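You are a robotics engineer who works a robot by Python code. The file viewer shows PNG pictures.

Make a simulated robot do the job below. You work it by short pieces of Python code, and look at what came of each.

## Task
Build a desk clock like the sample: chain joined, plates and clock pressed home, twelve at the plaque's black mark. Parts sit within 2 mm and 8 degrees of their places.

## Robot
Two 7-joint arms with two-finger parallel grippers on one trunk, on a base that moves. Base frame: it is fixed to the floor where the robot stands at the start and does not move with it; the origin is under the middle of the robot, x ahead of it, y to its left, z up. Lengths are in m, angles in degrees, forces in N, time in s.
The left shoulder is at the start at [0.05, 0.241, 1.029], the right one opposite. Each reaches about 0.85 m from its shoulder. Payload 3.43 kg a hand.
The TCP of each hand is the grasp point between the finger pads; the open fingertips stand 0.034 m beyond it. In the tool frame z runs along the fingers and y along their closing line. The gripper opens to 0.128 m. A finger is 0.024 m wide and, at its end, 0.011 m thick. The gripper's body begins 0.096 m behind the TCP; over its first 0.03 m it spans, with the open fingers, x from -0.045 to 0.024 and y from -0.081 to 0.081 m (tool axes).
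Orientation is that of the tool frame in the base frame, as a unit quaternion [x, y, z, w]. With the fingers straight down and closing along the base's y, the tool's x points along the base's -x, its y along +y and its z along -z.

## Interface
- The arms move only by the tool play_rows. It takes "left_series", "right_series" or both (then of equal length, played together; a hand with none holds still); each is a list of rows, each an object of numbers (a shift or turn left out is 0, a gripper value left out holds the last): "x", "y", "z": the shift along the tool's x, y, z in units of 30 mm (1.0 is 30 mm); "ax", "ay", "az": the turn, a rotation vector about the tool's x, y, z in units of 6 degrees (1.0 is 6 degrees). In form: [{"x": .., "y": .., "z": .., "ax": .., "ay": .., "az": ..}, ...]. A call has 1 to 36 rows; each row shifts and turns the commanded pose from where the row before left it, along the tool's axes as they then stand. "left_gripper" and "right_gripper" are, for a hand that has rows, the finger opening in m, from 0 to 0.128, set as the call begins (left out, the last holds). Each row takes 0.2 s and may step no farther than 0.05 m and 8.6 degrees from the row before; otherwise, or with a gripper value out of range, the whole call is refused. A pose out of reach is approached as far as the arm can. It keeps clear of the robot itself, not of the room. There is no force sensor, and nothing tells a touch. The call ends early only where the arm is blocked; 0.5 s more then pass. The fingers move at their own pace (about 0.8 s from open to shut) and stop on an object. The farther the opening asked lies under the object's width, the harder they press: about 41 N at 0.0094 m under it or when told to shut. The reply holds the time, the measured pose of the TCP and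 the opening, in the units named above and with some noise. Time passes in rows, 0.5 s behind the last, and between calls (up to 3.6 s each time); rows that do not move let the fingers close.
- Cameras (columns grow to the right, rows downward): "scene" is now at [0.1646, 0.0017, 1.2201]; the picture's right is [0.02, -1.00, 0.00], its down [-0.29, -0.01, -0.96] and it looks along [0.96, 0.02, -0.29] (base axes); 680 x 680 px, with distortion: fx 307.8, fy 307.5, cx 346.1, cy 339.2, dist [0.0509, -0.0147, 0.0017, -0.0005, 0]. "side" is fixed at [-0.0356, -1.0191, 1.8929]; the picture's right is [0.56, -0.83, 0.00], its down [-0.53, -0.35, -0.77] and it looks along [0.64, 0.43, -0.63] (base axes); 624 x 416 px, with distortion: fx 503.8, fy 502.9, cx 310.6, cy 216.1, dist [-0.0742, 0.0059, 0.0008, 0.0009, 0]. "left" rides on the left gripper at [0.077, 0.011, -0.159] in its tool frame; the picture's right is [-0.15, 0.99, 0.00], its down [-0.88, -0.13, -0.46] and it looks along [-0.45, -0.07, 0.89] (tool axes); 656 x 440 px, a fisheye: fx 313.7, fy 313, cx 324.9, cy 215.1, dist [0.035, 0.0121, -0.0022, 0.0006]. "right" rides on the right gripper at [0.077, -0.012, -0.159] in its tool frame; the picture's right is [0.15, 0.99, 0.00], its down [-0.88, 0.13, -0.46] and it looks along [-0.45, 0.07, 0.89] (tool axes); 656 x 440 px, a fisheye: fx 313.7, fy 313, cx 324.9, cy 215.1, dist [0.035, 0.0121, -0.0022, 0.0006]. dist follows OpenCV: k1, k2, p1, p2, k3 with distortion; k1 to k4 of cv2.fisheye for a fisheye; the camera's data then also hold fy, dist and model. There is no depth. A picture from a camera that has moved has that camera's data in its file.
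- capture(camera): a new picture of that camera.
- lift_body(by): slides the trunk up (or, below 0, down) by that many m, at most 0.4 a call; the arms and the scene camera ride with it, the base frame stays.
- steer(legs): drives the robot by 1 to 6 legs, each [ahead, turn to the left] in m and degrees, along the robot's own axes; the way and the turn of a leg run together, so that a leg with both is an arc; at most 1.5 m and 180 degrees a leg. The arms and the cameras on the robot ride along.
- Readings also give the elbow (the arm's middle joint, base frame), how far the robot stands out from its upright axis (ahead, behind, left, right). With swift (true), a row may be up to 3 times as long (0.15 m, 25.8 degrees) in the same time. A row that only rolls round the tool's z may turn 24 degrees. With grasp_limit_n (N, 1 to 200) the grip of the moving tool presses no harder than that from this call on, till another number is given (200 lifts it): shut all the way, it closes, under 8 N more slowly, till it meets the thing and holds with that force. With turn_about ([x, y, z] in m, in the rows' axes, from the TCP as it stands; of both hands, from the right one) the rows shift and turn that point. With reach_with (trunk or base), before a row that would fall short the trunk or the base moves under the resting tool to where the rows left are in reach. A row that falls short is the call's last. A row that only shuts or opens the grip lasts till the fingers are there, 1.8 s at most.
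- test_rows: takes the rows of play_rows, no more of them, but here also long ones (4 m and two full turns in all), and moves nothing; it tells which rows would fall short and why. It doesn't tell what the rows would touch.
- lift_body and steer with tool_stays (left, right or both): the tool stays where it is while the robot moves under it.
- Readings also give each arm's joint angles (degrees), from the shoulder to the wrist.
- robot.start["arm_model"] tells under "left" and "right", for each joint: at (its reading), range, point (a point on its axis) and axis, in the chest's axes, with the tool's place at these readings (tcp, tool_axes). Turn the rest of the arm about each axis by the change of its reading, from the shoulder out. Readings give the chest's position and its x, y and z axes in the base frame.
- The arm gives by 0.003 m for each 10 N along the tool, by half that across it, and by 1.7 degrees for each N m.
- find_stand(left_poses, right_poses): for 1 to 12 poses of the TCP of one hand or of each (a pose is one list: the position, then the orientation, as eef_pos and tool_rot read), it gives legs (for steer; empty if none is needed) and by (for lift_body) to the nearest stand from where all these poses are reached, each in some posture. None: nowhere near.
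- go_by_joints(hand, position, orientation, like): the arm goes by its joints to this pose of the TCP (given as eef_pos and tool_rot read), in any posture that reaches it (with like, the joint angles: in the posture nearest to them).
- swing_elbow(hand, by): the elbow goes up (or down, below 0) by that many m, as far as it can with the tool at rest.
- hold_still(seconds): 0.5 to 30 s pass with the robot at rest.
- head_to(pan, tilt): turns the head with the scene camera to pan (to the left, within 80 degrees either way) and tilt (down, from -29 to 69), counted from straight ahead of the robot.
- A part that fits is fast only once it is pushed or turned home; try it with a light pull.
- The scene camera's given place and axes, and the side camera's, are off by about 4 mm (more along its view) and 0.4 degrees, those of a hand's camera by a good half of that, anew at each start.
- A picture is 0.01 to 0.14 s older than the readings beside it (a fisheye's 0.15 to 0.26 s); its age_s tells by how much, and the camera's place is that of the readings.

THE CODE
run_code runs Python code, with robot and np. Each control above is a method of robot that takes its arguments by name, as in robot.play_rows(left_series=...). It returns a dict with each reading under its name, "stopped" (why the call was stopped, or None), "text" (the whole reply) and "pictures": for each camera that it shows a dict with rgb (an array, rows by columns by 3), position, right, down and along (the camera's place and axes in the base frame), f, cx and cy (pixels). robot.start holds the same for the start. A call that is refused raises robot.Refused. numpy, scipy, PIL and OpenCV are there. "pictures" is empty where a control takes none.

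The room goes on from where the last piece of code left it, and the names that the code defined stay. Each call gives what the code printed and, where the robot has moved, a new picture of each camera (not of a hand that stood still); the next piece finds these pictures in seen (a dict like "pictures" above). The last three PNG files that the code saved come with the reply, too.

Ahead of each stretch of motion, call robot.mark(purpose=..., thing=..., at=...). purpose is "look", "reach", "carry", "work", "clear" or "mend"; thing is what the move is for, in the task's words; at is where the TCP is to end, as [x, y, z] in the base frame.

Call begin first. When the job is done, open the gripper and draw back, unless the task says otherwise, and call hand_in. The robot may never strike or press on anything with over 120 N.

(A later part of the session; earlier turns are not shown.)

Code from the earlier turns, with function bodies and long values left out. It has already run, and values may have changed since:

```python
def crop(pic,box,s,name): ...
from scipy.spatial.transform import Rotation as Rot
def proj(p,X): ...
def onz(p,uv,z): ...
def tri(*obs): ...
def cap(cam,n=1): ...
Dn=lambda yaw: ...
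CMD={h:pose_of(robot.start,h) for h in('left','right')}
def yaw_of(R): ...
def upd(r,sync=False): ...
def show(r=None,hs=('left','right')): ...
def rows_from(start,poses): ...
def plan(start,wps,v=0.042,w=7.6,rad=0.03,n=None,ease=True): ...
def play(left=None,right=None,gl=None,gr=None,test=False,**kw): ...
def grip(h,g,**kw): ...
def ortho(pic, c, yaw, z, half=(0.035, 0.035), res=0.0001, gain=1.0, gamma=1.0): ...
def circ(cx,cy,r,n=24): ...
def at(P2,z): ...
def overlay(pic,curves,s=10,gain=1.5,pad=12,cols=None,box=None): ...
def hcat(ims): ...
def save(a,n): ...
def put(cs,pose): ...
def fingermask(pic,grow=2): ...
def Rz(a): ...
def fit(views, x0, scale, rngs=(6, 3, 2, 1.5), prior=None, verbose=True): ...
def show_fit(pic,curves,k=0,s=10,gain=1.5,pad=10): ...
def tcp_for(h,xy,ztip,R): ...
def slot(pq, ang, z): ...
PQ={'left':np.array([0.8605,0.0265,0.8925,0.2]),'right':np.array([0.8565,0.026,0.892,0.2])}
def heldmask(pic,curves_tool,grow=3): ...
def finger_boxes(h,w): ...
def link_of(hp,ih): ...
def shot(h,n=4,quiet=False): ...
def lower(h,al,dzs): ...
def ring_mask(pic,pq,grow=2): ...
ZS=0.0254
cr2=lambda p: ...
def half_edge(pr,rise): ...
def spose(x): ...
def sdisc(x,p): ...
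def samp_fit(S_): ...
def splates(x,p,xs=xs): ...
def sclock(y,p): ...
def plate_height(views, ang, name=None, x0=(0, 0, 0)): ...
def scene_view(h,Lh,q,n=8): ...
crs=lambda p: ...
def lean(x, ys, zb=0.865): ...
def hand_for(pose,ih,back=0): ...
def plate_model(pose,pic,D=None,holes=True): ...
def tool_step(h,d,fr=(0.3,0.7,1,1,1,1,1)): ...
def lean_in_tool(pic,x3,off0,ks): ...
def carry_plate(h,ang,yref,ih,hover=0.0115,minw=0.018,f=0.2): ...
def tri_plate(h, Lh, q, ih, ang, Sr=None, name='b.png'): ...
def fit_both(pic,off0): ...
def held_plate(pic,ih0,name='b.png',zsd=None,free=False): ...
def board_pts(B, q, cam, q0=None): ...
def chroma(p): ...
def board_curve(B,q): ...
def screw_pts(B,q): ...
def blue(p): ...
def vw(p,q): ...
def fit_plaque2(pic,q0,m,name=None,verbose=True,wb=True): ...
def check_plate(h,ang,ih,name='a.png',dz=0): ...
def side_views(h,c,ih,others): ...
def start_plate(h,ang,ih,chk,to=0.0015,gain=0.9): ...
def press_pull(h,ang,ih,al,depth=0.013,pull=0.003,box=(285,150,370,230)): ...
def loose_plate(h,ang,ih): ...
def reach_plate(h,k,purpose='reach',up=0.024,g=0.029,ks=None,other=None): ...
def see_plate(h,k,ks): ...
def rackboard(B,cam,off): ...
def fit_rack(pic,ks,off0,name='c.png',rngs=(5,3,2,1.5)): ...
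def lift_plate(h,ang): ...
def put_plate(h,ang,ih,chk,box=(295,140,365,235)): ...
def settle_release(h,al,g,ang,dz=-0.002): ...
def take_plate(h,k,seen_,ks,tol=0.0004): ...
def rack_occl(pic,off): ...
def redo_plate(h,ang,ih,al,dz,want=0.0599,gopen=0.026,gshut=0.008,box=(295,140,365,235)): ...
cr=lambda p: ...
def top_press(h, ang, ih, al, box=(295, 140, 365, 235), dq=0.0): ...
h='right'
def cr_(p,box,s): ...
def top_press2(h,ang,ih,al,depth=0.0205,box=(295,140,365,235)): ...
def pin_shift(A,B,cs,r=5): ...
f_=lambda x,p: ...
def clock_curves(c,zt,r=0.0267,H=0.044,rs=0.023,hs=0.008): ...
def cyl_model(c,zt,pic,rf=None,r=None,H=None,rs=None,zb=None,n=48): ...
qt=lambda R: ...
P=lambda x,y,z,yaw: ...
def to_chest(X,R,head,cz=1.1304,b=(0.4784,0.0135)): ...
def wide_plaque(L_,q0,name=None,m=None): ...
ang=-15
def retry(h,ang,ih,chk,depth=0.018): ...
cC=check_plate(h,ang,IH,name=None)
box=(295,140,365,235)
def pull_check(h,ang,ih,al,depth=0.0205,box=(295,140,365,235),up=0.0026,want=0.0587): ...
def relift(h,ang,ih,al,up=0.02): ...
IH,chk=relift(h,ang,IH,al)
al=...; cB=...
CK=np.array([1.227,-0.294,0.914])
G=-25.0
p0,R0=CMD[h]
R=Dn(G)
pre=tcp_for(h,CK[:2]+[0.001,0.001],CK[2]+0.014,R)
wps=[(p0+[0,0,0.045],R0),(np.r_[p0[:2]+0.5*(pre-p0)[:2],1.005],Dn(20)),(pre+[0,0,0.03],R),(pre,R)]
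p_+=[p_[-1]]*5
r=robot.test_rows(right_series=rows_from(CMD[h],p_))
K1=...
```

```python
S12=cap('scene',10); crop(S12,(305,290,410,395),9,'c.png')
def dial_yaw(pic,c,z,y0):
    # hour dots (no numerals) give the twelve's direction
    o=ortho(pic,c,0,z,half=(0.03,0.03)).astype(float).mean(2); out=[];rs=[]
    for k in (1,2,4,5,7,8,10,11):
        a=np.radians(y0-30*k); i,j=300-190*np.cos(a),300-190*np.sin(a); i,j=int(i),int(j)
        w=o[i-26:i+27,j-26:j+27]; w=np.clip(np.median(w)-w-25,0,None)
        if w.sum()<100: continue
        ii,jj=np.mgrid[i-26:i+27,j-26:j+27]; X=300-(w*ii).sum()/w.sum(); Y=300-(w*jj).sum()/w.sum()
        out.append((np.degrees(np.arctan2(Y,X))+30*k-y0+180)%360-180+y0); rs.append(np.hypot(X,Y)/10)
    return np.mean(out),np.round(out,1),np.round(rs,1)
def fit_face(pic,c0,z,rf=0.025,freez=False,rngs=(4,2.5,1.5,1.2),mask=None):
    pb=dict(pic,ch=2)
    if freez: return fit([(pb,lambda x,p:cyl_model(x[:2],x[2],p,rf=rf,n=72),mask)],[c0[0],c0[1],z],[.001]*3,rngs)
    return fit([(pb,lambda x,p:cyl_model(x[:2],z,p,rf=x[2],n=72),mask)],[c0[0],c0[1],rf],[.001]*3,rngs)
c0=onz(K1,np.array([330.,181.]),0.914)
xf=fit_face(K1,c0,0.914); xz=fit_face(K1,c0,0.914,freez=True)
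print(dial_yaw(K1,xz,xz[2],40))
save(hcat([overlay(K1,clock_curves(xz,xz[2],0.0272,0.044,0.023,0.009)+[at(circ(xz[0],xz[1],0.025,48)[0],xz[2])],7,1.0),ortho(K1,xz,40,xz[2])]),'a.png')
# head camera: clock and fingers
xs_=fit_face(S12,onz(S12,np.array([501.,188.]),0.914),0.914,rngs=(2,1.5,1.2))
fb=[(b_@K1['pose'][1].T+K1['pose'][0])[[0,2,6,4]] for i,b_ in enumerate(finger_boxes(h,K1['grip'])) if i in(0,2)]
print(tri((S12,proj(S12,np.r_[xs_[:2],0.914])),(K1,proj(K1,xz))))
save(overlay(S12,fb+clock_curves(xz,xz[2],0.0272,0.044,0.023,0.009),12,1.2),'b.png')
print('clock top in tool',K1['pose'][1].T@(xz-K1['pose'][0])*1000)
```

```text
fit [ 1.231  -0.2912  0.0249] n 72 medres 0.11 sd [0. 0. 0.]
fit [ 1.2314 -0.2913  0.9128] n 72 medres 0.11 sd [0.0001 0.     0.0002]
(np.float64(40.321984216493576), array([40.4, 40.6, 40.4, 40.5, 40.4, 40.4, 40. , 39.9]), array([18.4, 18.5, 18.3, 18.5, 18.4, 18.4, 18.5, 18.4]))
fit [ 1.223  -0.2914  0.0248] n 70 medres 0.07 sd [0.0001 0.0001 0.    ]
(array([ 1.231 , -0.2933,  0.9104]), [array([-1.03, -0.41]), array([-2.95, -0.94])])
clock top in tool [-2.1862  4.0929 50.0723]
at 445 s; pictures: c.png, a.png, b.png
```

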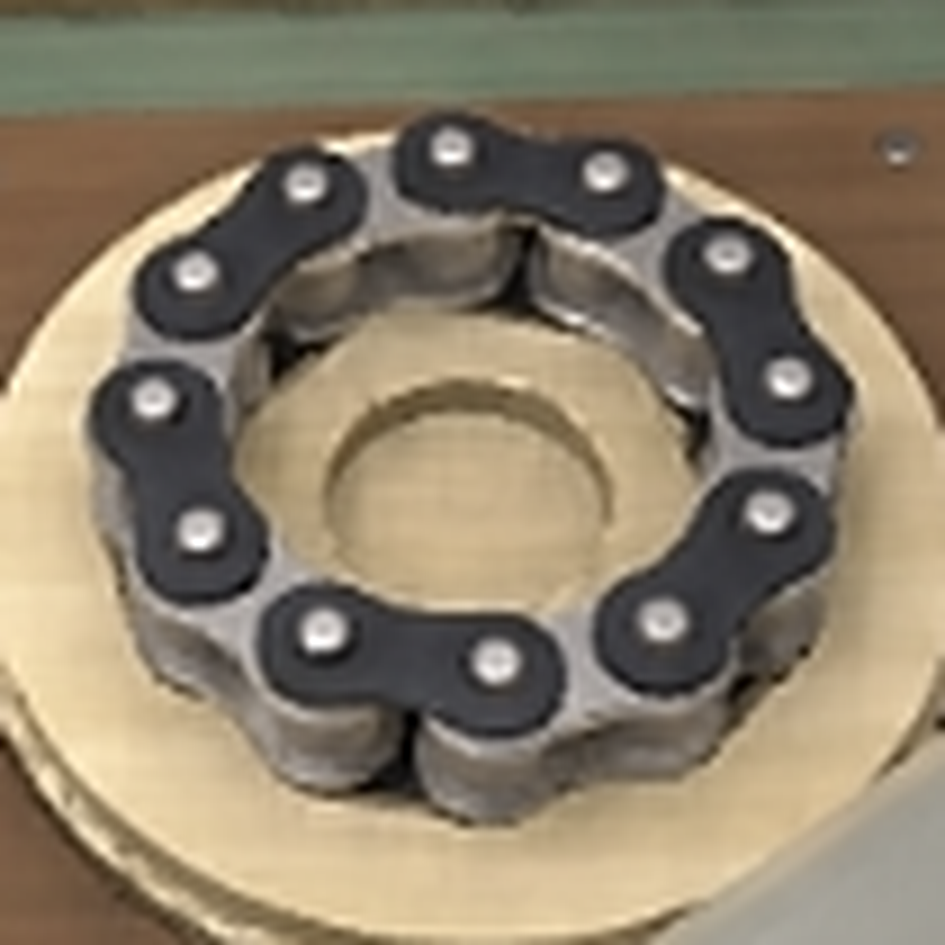

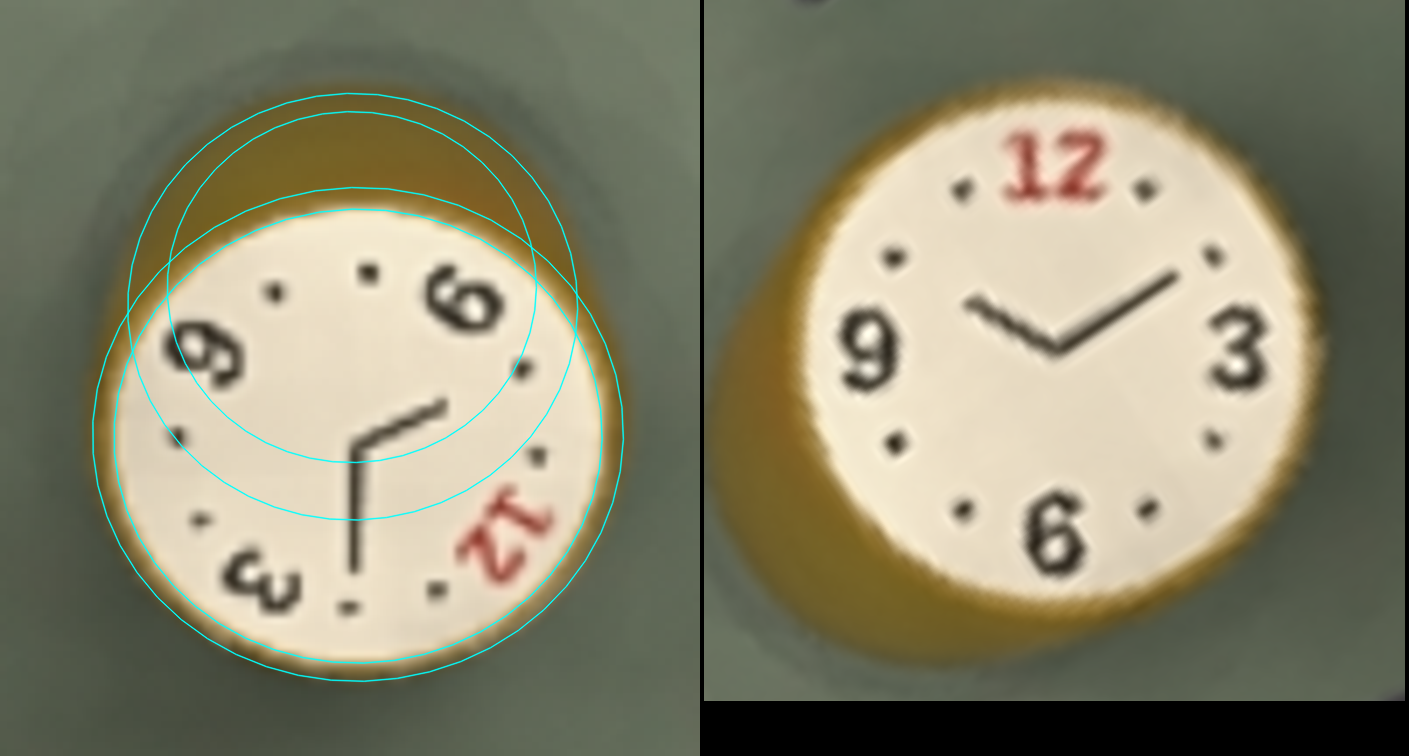

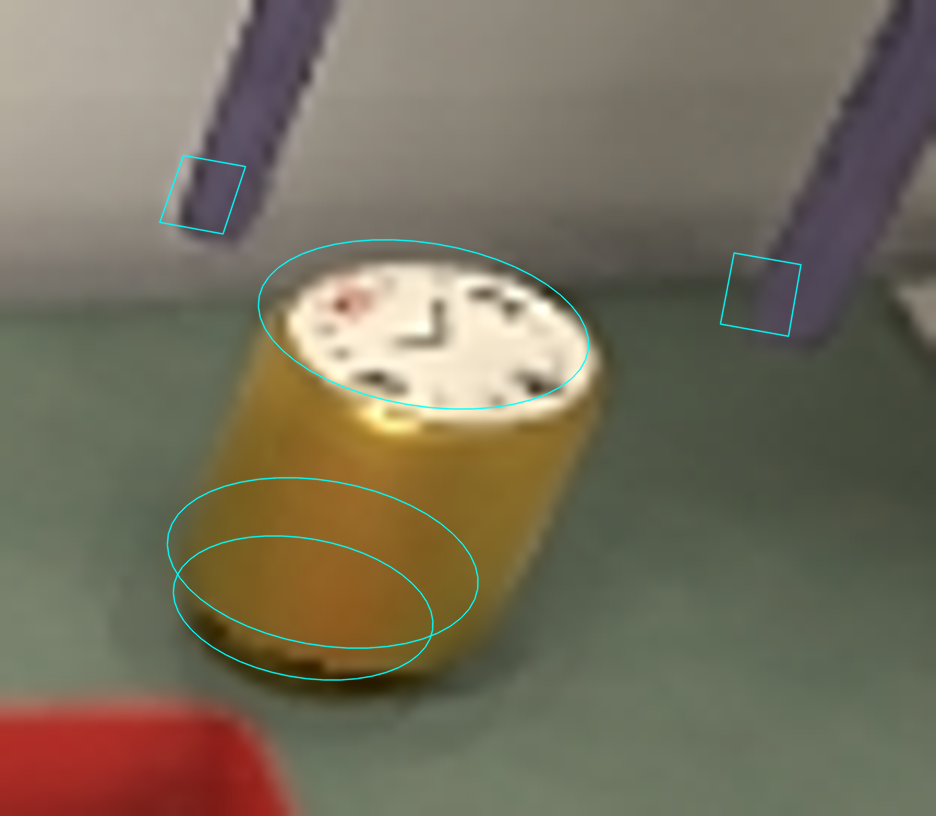

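```python
pt=K1['pose'][1].T@(xz-K1['pose'][0]); d=pt-np.array([0,0.001,0.022]); p,R=CMD[h]
robot.mark(purpose='reach',thing='clock',at=[float(v) for v in p+R@d])
play(right=[(p+R@(d*f),R) for f in ([.6,.6,.25],[1,1,.6],[1,1,.9],1,1,1,1,1)],gr=0.070)
K2=shot(h,6); x2=fit_face(K2,xz,xz[2],freez=True,mask=lambda x,p:fingermask(p,3)); pt2=K2['pose'][1].T@(x2-K2['pose'][0]); print('clock top in tool',pt2*1000)
if abs(pt2[2]-0.022)<0.0025 and abs(pt2[1]-0.001)<0.0018:
    r=grip(h,0.040); upd(robot.hold_still(seconds=0.5)); K3=shot(h,8)
    x3=fit_face(K3,x2,x2[2],freez=True,mask=lambda x,p:fingermask(p,3)); pt3=K3['pose'][1].T@(x3-K3['pose'][0]); print('clock top in tool',pt3*1000,dial_yaw(K3,x3,x3[2],40))
    save(overlay(K3,clock_curves(x3,x3[2],0.0272,0.046,0.023,0.007)+[at(circ(x3[0],x3[1],0.025,48)[0],x3[2])],7,1.0,pad=20),'a.png')
    S13=cap('scene',10); crop(S13,(470,155,535,225),12,'b.png')
```

```text
shot 206 cmd [ 1.2308 -0.292   0.9348] cam-cmd [-0.8  0.9  1.7] [-0.26 -0.14 -0.22] read-cmd [-2.3 -0.2  2. ] [-0.14 -0.09 -0.18] grip 0.07
fit [ 1.2317 -0.2931  0.9116] n 72 medres 0.10 sd [0.0001 0.     0.0001]
clock top in tool [-1.1722 -0.5225 23.2606]
shot 207 cmd [ 1.2308 -0.292   0.9348] cam-cmd [-0.8  0.8  1.9] [-0.25 -0.15 -0.22] read-cmd [-2.3 -0.3  2.2] [-0.14 -0.09 -0.18] grip 0.0558
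fit [ 1.2324 -0.2917  0.9117] n 60 medres 0.19 sd [0.0001 0.0001 0.0003]
clock top in tool [-1.1805  1.0793 23.0889] (np.float64(40.71932438625247), array([40.6, 40.3, 40.7, 41.2, 40.6, 40.3, 40.9, 41. ]), array([18.5, 18.6, 18.6, 18.5, 18.3, 18.4, 18.5, 18.5]))
at 448 s; pictures: scene, right, side, a.png, b.png
```

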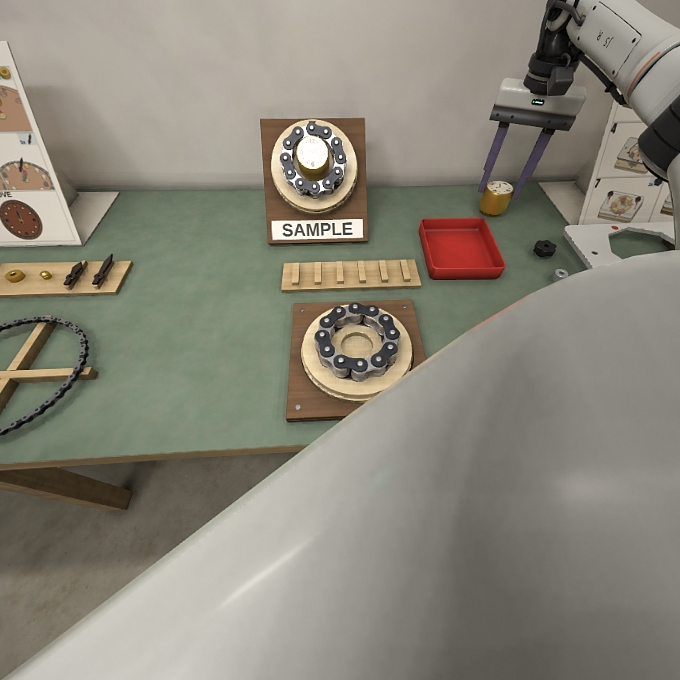

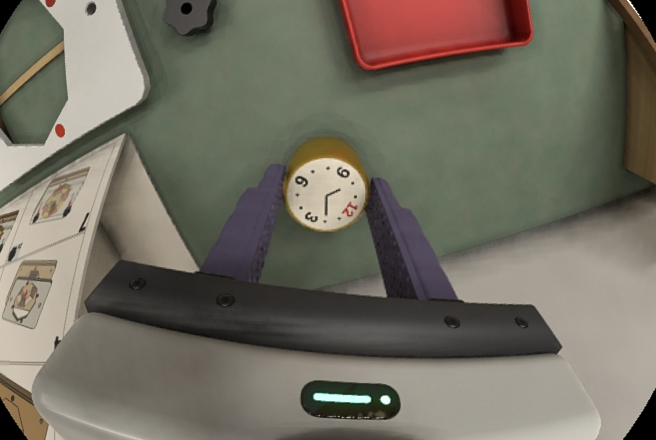

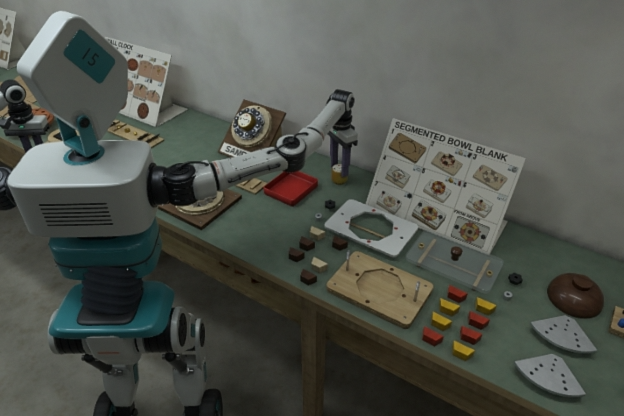

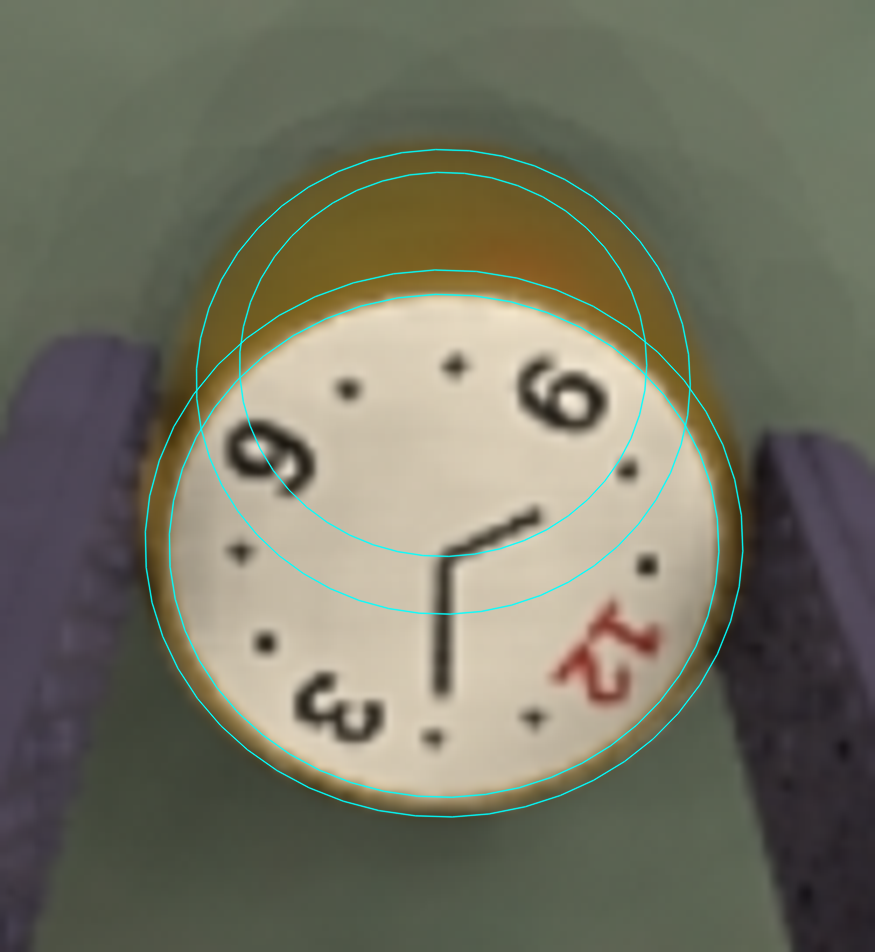

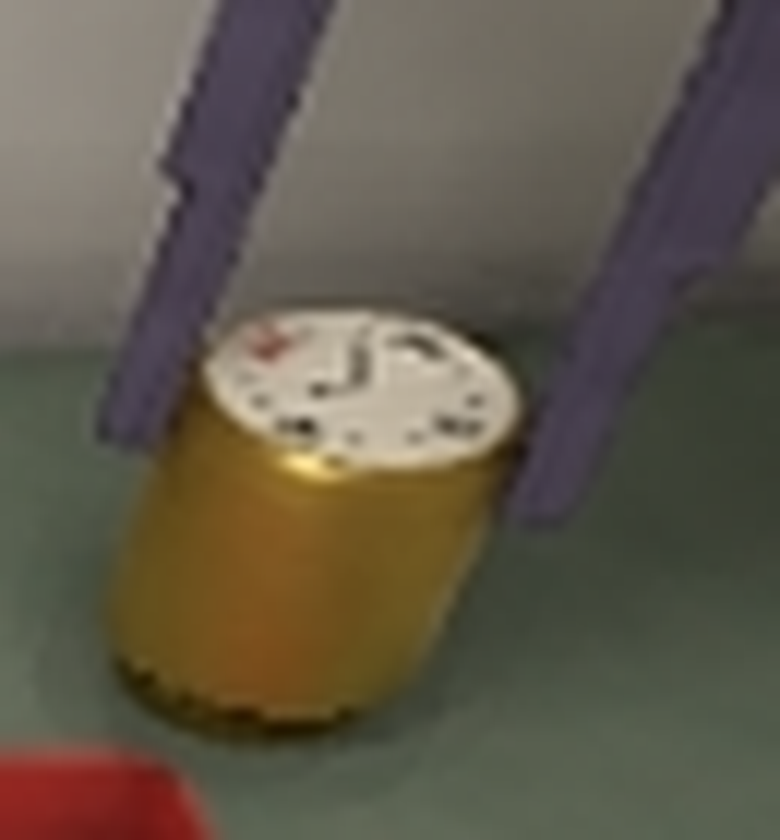

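```python
def body_model(c,zt,pic,r,H,n=72):
    d=pic['position'][:2]-np.array(c[:2]); D=np.linalg.norm(d); a0=np.arctan2(d[1],d[0]); am=np.arccos(r/D); Ps=[];Ns=[]
    a=a0+np.linspace(-am,am,24)[1:-1]; N=np.c_[np.cos(a),np.sin(a),0*a]; Ps.append(np.r_[c[:2],zt-H]+r*N); Ns.append(np.c_[N,np.tile([0,0,1.],(len(a),1))])
    for sg in(-1,1):
        a=a0+sg*am; nn=np.array([np.cos(a),np.sin(a),0]); zs=np.linspace(zt-0.008,zt-H+0.004,12)
        Ps.append(np.c_[np.tile(np.array(c[:2])+r*nn[:2],(12,1)),zs]); Ns.append(np.tile(np.r_[nn,np.cross([0,0,1.],nn)],(12,1)))
    P_=np.vstack(Ps); return P_,np.vstack(Ns),np.ones(len(P_))
for K_,x_ in ((K1,xz),(K2,x2),(K3,x3)):
    y=fit([(dict(K_,ch=2),lambda y,p:body_model(x_,x_[2],p,y[0],y[1]),lambda y,p:fingermask(p,2))],[0.028,0.046],[.001]*2,(2.5,1.5,1.2))
save(show_fit(K3,clock_curves(x3,x3[2],y[0],y[1],0.023,0.008),0,7,1.0,20),'a.png')
YAWC=40.5
IC=(K3['pose'][1].T@(x3-K3['pose'][0]),K3['pose'][1].T@Rz(YAWC)); print(IC)
def clock_target(q,up=0.0437): return (np.array([q[0],q[1],q[2]+up]),Rz(q[3]))
PQ[h]=np.array([0.8613,0.0283,0.8895,0.25])
pp,pR=hand_for(clock_target(PQ[h]),IC); pR=Dn(yaw_of(pR)); print(pp,yaw_of(pR))
p0,R0=CMD[h]; hov=0.010+0.008
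wps=[(p0+[0,0,0.05],R0),(np.r_[p0[:2]+0.45*(pp-p0)[:2],1.018],Dn(-45)),(np.r_[pp[:2],1.028],pR),(pp+[0,0,hov],pR)]
p_=plan(CMD[h],wps,rad=0.024,v=0.034,w=7.8); p_=[(p0+[0,0,0.003],R0)]+p_+[p_[-1]]*5
for a_,b_ in p_[:-5]: print(np.round(a_,3),'bottom',round(a_[2]-0.077,3),'r',round(np.linalg.norm(a_[:2]-PQ[h][:2]),3))
r=robot.test_rows(right_series=rows_from(CMD[h],p_)); print(len(p_),r['text'])
```

```text
fit [0.028 0.046] n 45 medres 0.19 sd [0.0001 0.0007]
fit [0.0282 0.0454] n 46 medres 0.18 sd [0.0001 0.0005]
fit [0.0279 0.0468] n 37 medres 0.44 sd [0.0003 0.0017]
(array([-0.0012,  0.0011,  0.0231]), array([[-0.4112,  0.9115, -0.0042],
       [ 0.9115,  0.4112, -0.0029],
       [-0.0009, -0.005 , -1.    ]]))
[0.8598 0.029  0.9563] -65.46887170528876
[ 1.231 -0.292  0.938] bottom 0.861 r 0.489
[ 1.231 -0.292  0.953] bottom 0.876 r 0.489
[ 1.226 -0.288  0.981] bottom 0.904 r 0.483
[ 1.203 -0.268  0.99 ] bottom 0.913 r 0.452
[ 1.178 -0.246  0.995] bottom 0.918 r 0.419
[ 1.154 -0.225  1.   ] bottom 0.923 r 0.387
[ 1.129 -0.204  1.005] bottom 0.928 r 0.354
[ 1.104 -0.183  1.01 ] bottom 0.933 r 0.322
[ 1.08  -0.161  1.015] bottom 0.938 r 0.289
[ 1.055 -0.14   1.018] bottom 0.941 r 0.257
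[ 1.03  -0.118  1.02 ] bottom 0.943 r 0.224
[ 1.005 -0.097  1.021] bottom 0.944 r 0.191
[ 0.98  -0.075  1.022] bottom 0.945 r 0.158
[ 0.956 -0.054  1.023] bottom 0.946 r 0.125
[ 0.931 -0.032  1.025] bottom 0.948 r 0.092
[ 0.906 -0.011  1.026] bottom 0.949 r 0.059
[0.881 0.011 1.027] bottom 0.95 r 0.026
[0.861 0.028 1.014] bottom 0.937 r 0.001
[0.86  0.029 0.987] bottom 0.91 r 0.002
[0.86  0.029 0.974] bottom 0.897 r 0.002
25 every row is in reach
at 448 s; pictures: scene, side, a.png
```

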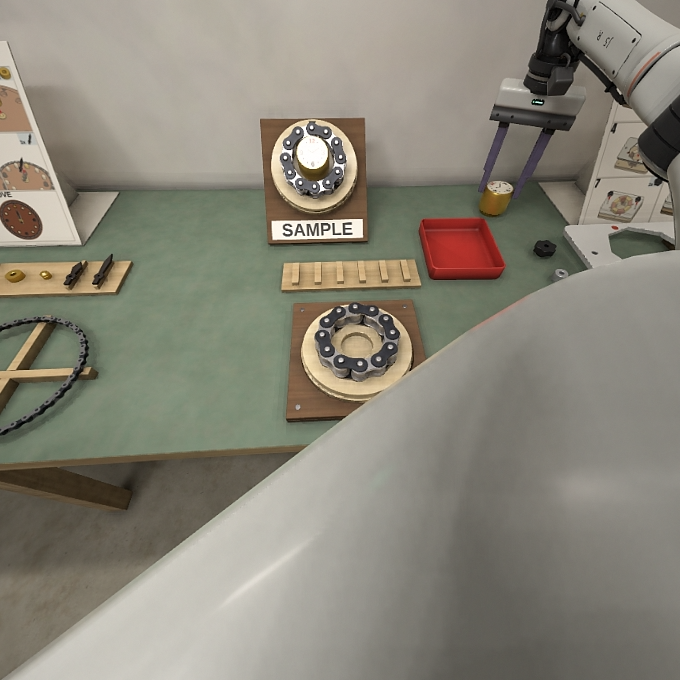

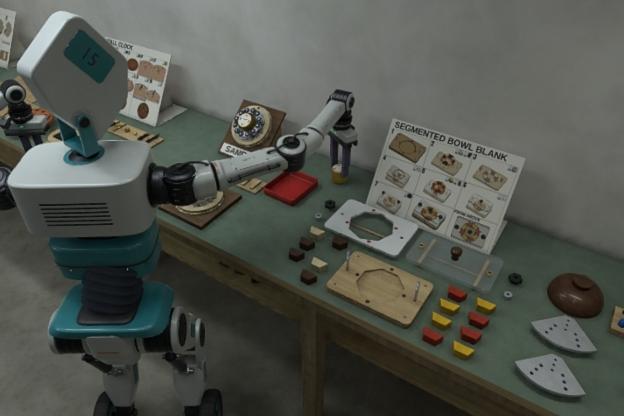

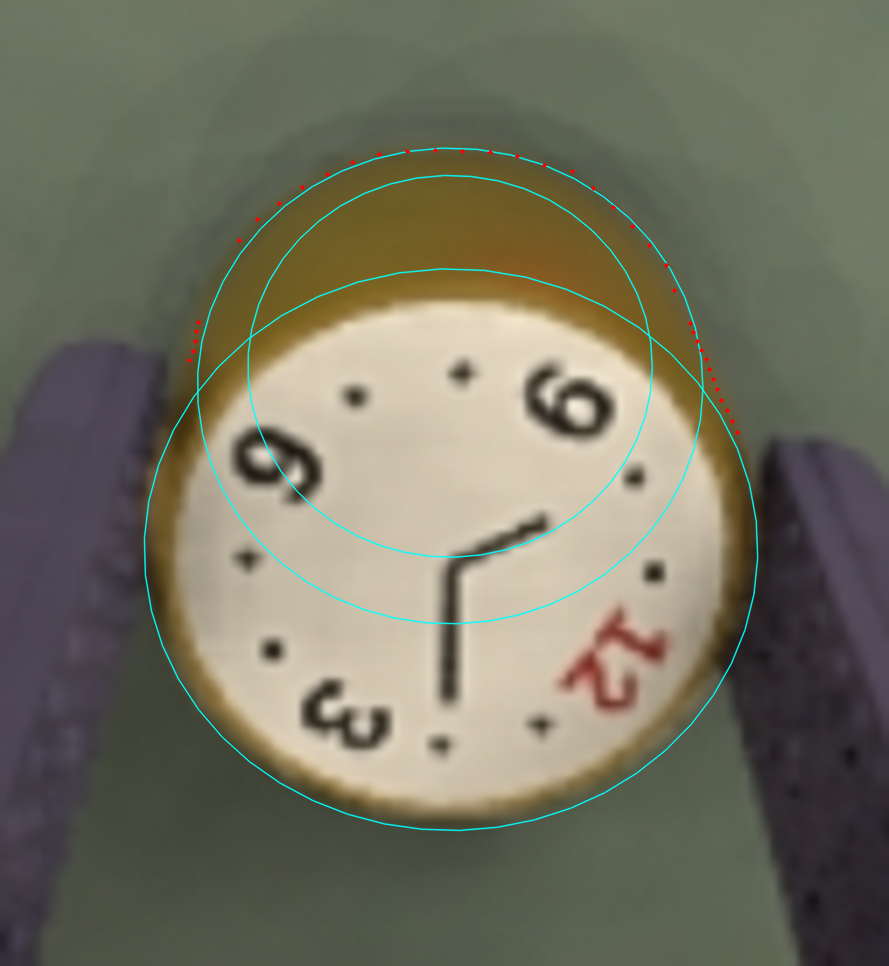

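```python
HC=0.046
def clock_target(q,up=None): return (np.array([q[0],q[1],q[2]+(HC if up is None else up)]),Rz(q[3]))
pp,pR=hand_for(clock_target(PQ[h]),IC); pR=Dn(yaw_of(pR))
wps=[(p0+[0,0,0.05],R0),(np.r_[p0[:2]+0.45*(pp-p0)[:2],1.016],Dn(-45)),(np.r_[pp[:2],1.024],pR),(np.r_[pp[:2],1.004],pR)]
p_=[(p0+[0,0,0.003],R0)]+plan(CMD[h],wps,rad=0.02,v=0.034,w=7.8)+[(np.r_[pp[:2],z],pR) for z in (0.992,0.982,pp[2]+0.018)]; p_+=[p_[-1]]*5
r=robot.test_rows(right_series=rows_from(CMD[h],p_)); print(len(p_),r['text'])
def clock_hull(): return [at(circ(0,0,0.028,36)[0],0),at(circ(0,0,0.028,36)[0],-HC),at(circ(0,0,0.0235,36)[0],-0.055)]
def held_clock(L_,ic):
    lk=link_of(L_['pose'],ic); x=fit_face(L_,lk[0],lk[0][2],freez=True,mask=lambda x,p:fingermask(p,3))
    y0=np.degrees(np.arctan2(lk[1][1,0],lk[1][0,0])); dy=dial_yaw(L_,x,x[2],y0)
    print('  face in tool',np.round(L_['pose'][1].T@(x-L_['pose'][0])*1000,2),'twelve',round(dy[0],2),'expected',round(y0,2)); return x,dy[0]
def check_clock(h,ic,name='a.png',dz=0):
    L_=shot(h,6); q0=PQ[h]+[0,0,dz,0]; m=heldmask(L_,put(clock_hull(),ic),3)|ring_mask(L_,q0)
    q=fit_plaque2(L_,q0,m,name=name,wb=False); x,yw=held_clock(L_,ic); lk=link_of(L_['pose'],ic); bot=x-lk[1][:,2]*0.055
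    print('  face vs place',np.round((x-clock_target(q)[0])*1000,2),'spigot end vs bore',np.round((bot-q[:3])*1000,2),'turn',round(yw-q[3],2),'tilt',np.round(np.degrees(lk[1][:2,2]),2)); return L_,q,x,yw,bot
if 'every row is in reach' in r['text']:
    robot.mark(purpose='carry',thing='clock into the bore, twelve at the black mark',at=[float(v) for v in pp])
    r=play(right=p_); show(); kc=check_clock(h,IC)
    S14=cap('scene',8); crop(S14,(305,280,410,395),8,'c.png')
```

```text
27 every row is in reach
t 454.0 stopped None base [0.4775, 0.0175, 35.7] chest [0.4793, 0.0157, 1.1279] out [0.429, 0.28, 0.583, 0.555]
left [0.6074 0.4903 1.0169] yaw 35.53 err mm [ 3.8 -4.9 -3.1] deg [ 0.   -0.    0.13] grip 0.0243 [107.9, 67.5, -86.6, 115.3, 105.1, -104.8, 50.0]
right [0.8595 0.029  0.9773] yaw -65.35 err mm [-0.3 -0.   0.7] deg [ 0.19 -0.12  0.12] grip 0.0558 [99.2, 57.9, -80.5, 132.7, -74.8, 99.1, -2.6]
shot 208 cmd [0.8598 0.029  0.9766] cam-cmd [-1.3  0.3  0.7] [ 0.12 -0.    0.02] read-cmd [-0.3 -0.   0.7] [ 0.19 -0.12  0.12] grip 0.0558
fit [0.8617 0.0271 0.8896 0.2511] n 140 medres 0.23 sd [0.0001 0.0001 0.0001 0.0523]
fit [0.8614 0.0284 0.9532] n 58 medres 0.11 sd [0.     0.0001 0.0001]
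  face in tool [-1.27  1.16 23.41] twelve 0.45 expected 0.27
  face vs place [-0.23  1.36 17.56] spigot end vs bore [-0.18  1.75  8.56] turn 0.2 tilt [-0.05 -0.41]
at 454 s; pictures: scene, right, side, a.png, c.png
```

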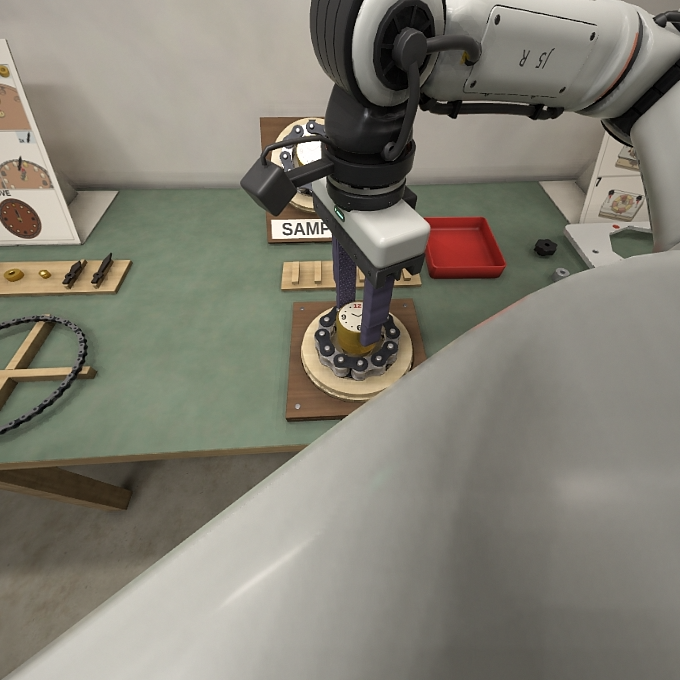

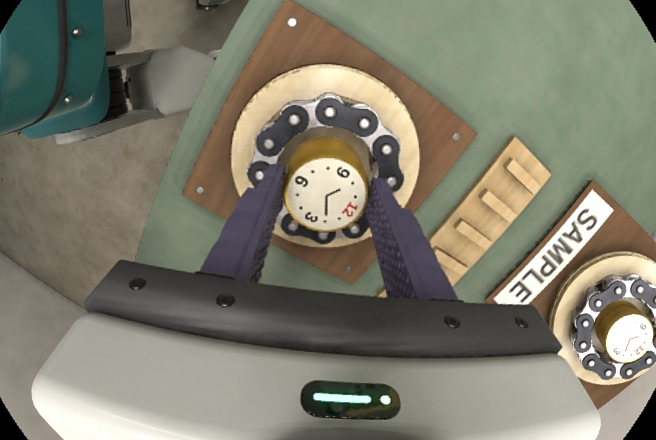

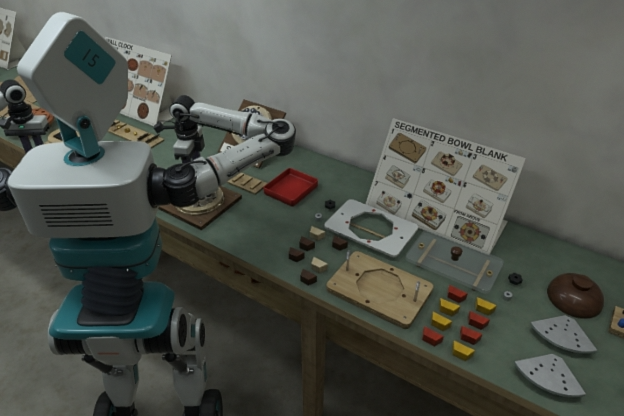

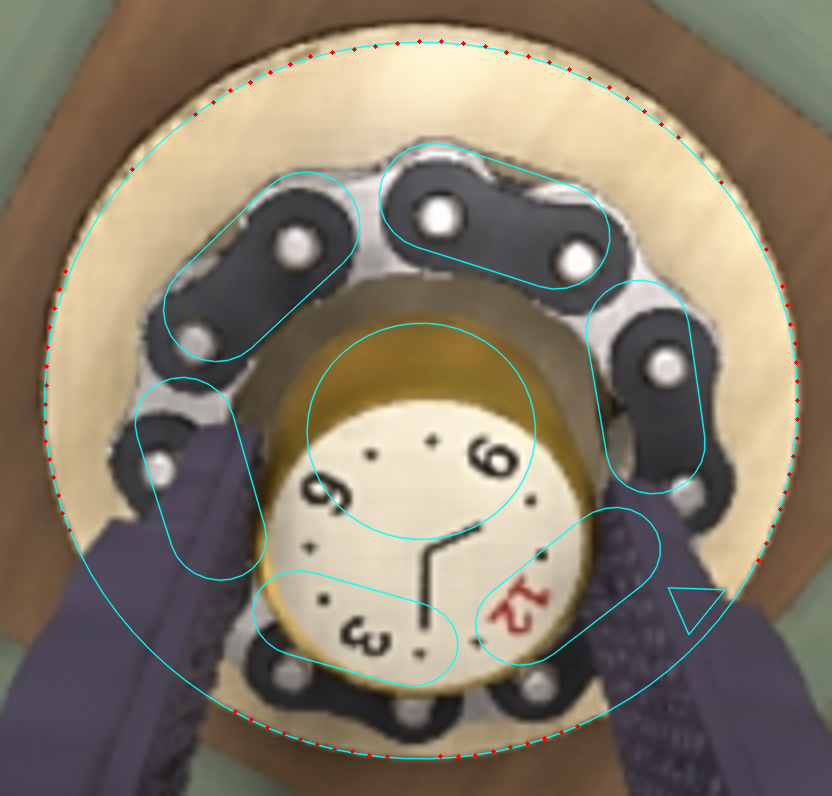

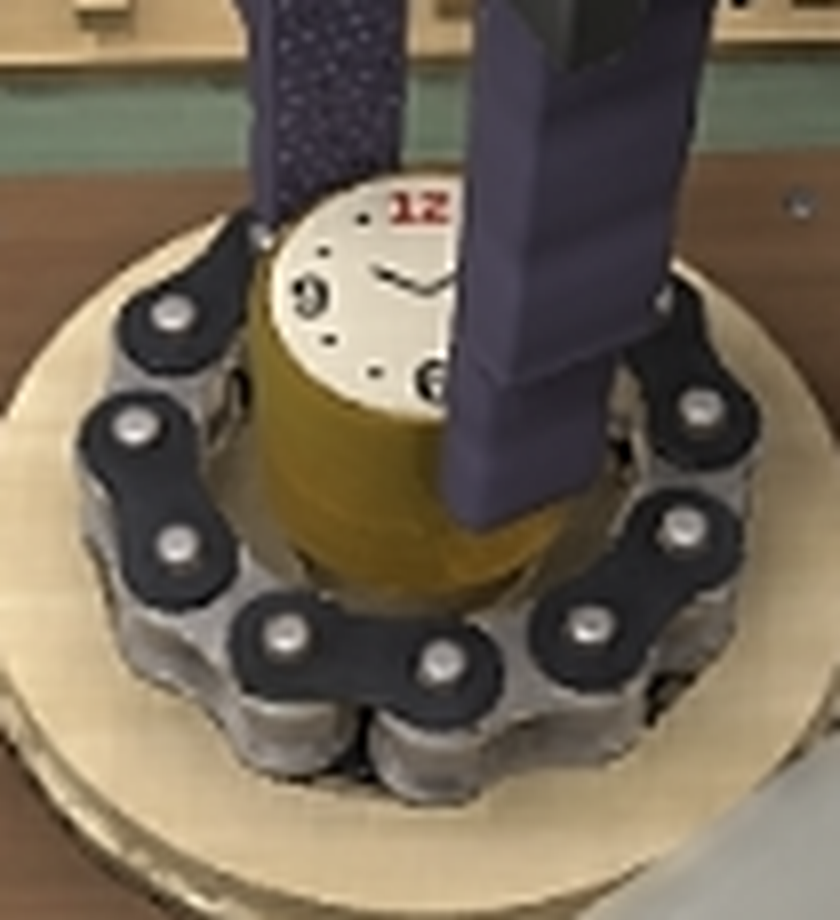

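```python
L_,q,x,yw,bot=kc; PQ[h]=q.copy(); p,R=CMD[h]
Mc=Rot.from_rotvec(np.radians([-0.25,0,-0.15])).as_matrix(); ec=(bot-q[:3])*[0.9,0.9,0]
pa=bot+Mc@(p-bot)-ec; pa[2]=p[2]-(x[2]-q[2]-HC); ac=(pa,Mc@R)
robot.mark(purpose='carry',thing='clock into the bore, twelve at the black mark',at=[float(v) for v in pa])
lower(h,ac,[0.0145,0.0115,0.009,0.0065,0.004]+[0.0015]*5)
kc2=check_clock(h,IC); S15=cap('scene',8); crop(S15,(305,280,410,395),8,'c.png')
```

```text
shot 209 cmd [0.86   0.0278 0.9605] cam-cmd [-0.5  0.9  1.1] [ 0.35 -0.52 -0.3 ] read-cmd [-0.1  1.3  1.5] [ 0.32 -0.73 -0.3 ] grip 0.0558
fit [0.8616 0.0272 0.8895 0.2558] n 127 medres 0.21 sd [0.0001 0.0001 0.0001 0.036 ]
fit [0.8618 0.0273 0.9374] n 56 medres 0.09 sd [0.     0.     0.0001]
  face in tool [-1.17  1.18 23.17] twelve -0.1 expected -0.2
  face vs place [0.18 0.04 1.87] spigot end vs bore [ 0.73  0.41 -7.13] turn -0.36 tilt [-0.57 -0.39]
at 456 s; pictures: scene, right, side, a.png, c.png
```

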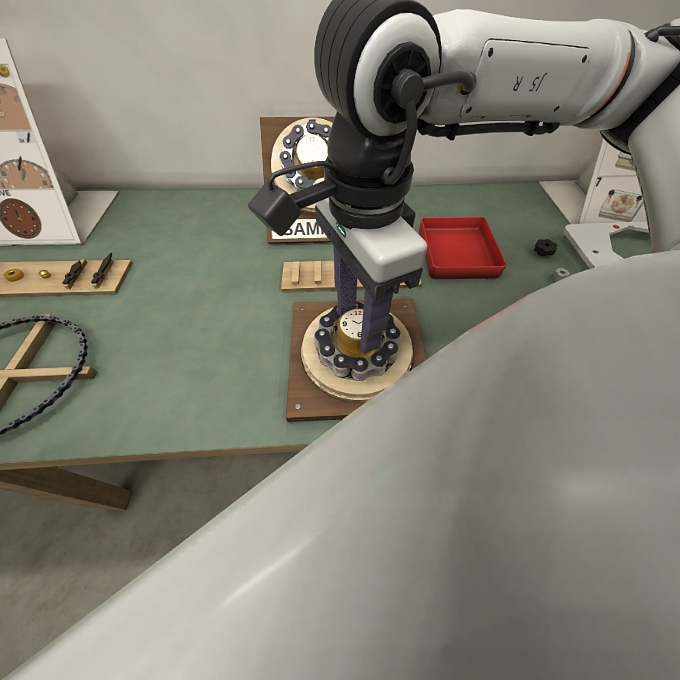

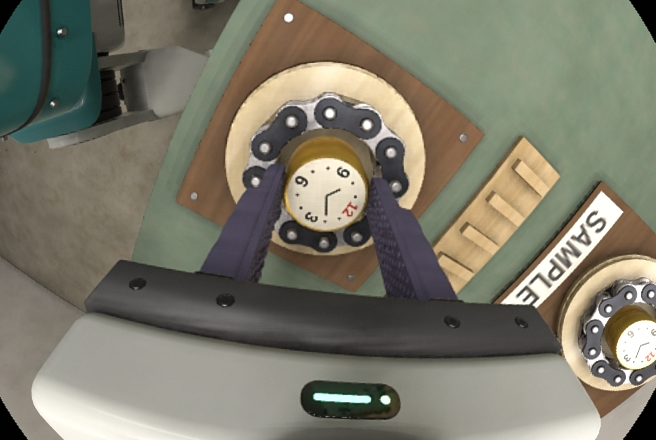

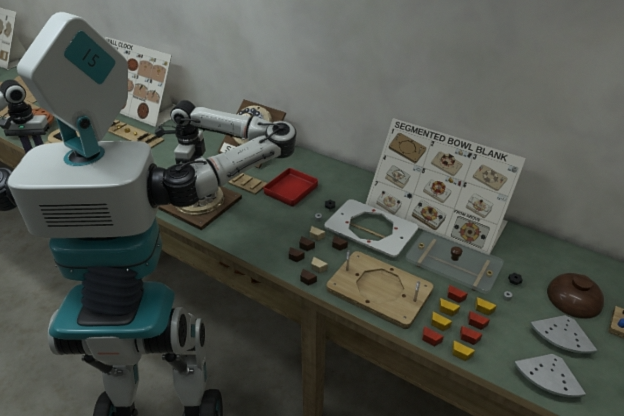

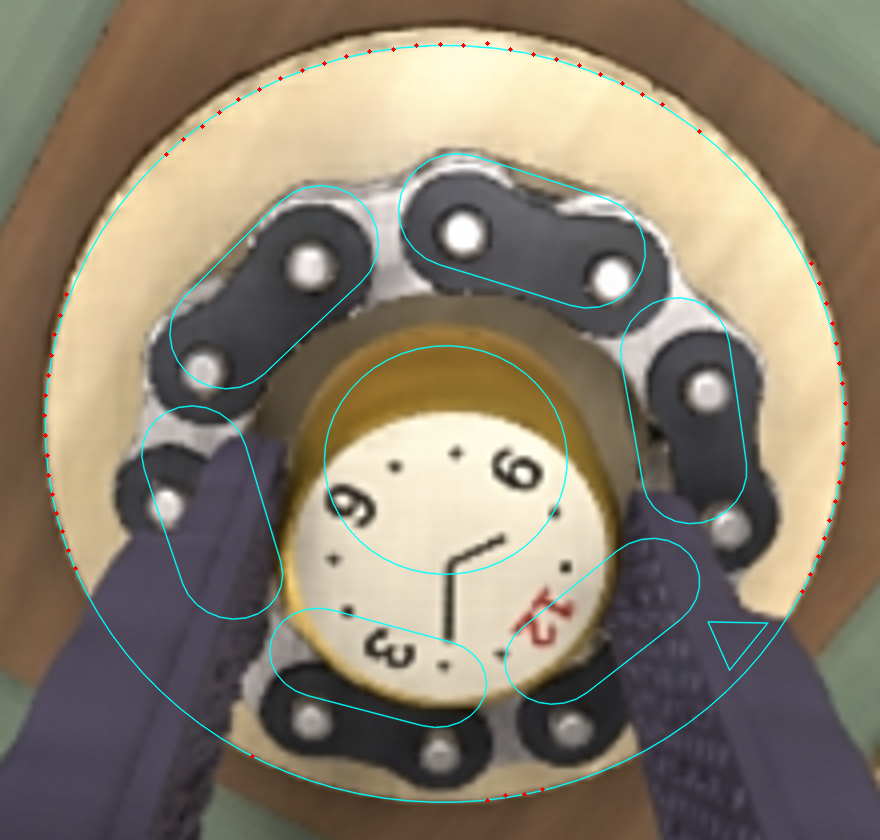

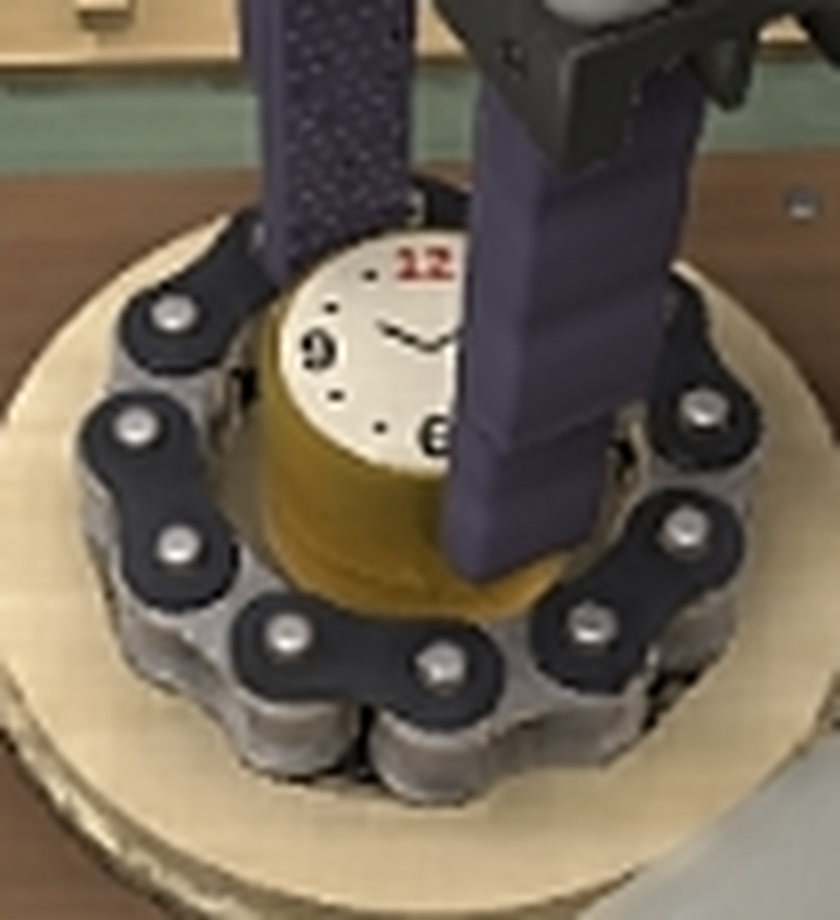

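```python
def clock_press_pull(ac,depth=0.0155,up=0.004):
    robot.mark(purpose='work',thing='press the clock home',at=[float(v) for v in ac[0]])
    r=lower(h,ac,[-0.001,-0.3*depth,-0.6*depth,-0.85*depth]+[-depth]*5)
    if r['stopped']: return None,None
    kA=check_clock(h,IC,name=None,dz=-depth+0.001); SA=cap('scene',8)
    slip=IC[0][2]-(kA[0]['pose'][1].T@(kA[2]-kA[0]['pose'][0]))[2]; z0=(kA[2][2]-kA[1][2]-HC)-slip; print('slip',slip*1000,'neutral',z0*1000)
    robot.mark(purpose='work',thing='light pull on the clock',at=[float(v) for v in ac[0]+[0,0,z0+up]])
    lower(h,ac,[-0.6*depth,-0.2*depth+z0,z0+0.4*up]+[z0+up]*5)
    kB=check_clock(h,IC,name=None); SB=cap('scene',8)
    bx=(250,90,410,260); save(hcat([cr_(kA[0],bx,4),cr_(kB[0],bx,4)]),'a.png'); bx=(310,290,405,390); save(hcat([cr_(SA,bx,7),cr_(SB,bx,7)]),'b.png')
    return kA,kB,z0
PQ[h]=kc2[1].copy(); ac=(np.r_[ac[0][:2],CMD[h][0][2]-0.00187],ac[1])
kA,kB,z0=clock_press_pull(ac)
```

```text
shot 210 cmd [0.86   0.0278 0.9432] cam-cmd [-0.3  1.2 14.4] [ 0.2  -0.6  -0.45] read-cmd [ 0.5  0.7 14.8] [ 0.39 -0.64 -0.46] grip 0.0556
fit [0.8603 0.0293 0.8769 0.5639] n 91 medres 0.39 sd [0.0001 0.0001 0.0004 0.1588]
fit [0.8617 0.0272 0.9208] n 57 medres 0.10 sd [0.     0.0001 0.0001]
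  face in tool [-1.11  1.13 22.34] twelve -0.09 expected -0.35
  face vs place [ 1.47 -2.06 -2.08] spigot end vs bore [  2.09  -1.84 -11.08] turn -0.65 tilt [-0.65 -0.23]
slip 0.7530533197413412 neutral -2.834328151527073
shot 211 cmd [0.86   0.0278 0.9598] cam-cmd [-0.4  0.1 -1.5] [ 0.09 -0.24 -0.26] read-cmd [-1.7  0.3 -2.3] [ 0.1  -0.45 -0.14] grip 0.0556
fit [ 0.8598  0.0293  0.8928 -1.0155] n 93 medres 0.26 sd [0.0001 0.0001 0.0003 0.0956]
fit [0.8616 0.0272 0.9374] n 57 medres 0.11 sd [0.     0.0001 0.0001]
  face in tool [-1.13  1.12 22.39] twelve 0.18 expected -0.16
  face vs place [ 1.8  -2.14 -1.33] spigot end vs bore [  2.08  -2.02 -10.33] turn 1.2 tilt [-0.29 -0.13]
at 460 s; pictures: scene, right, side, a.png, b.png
```

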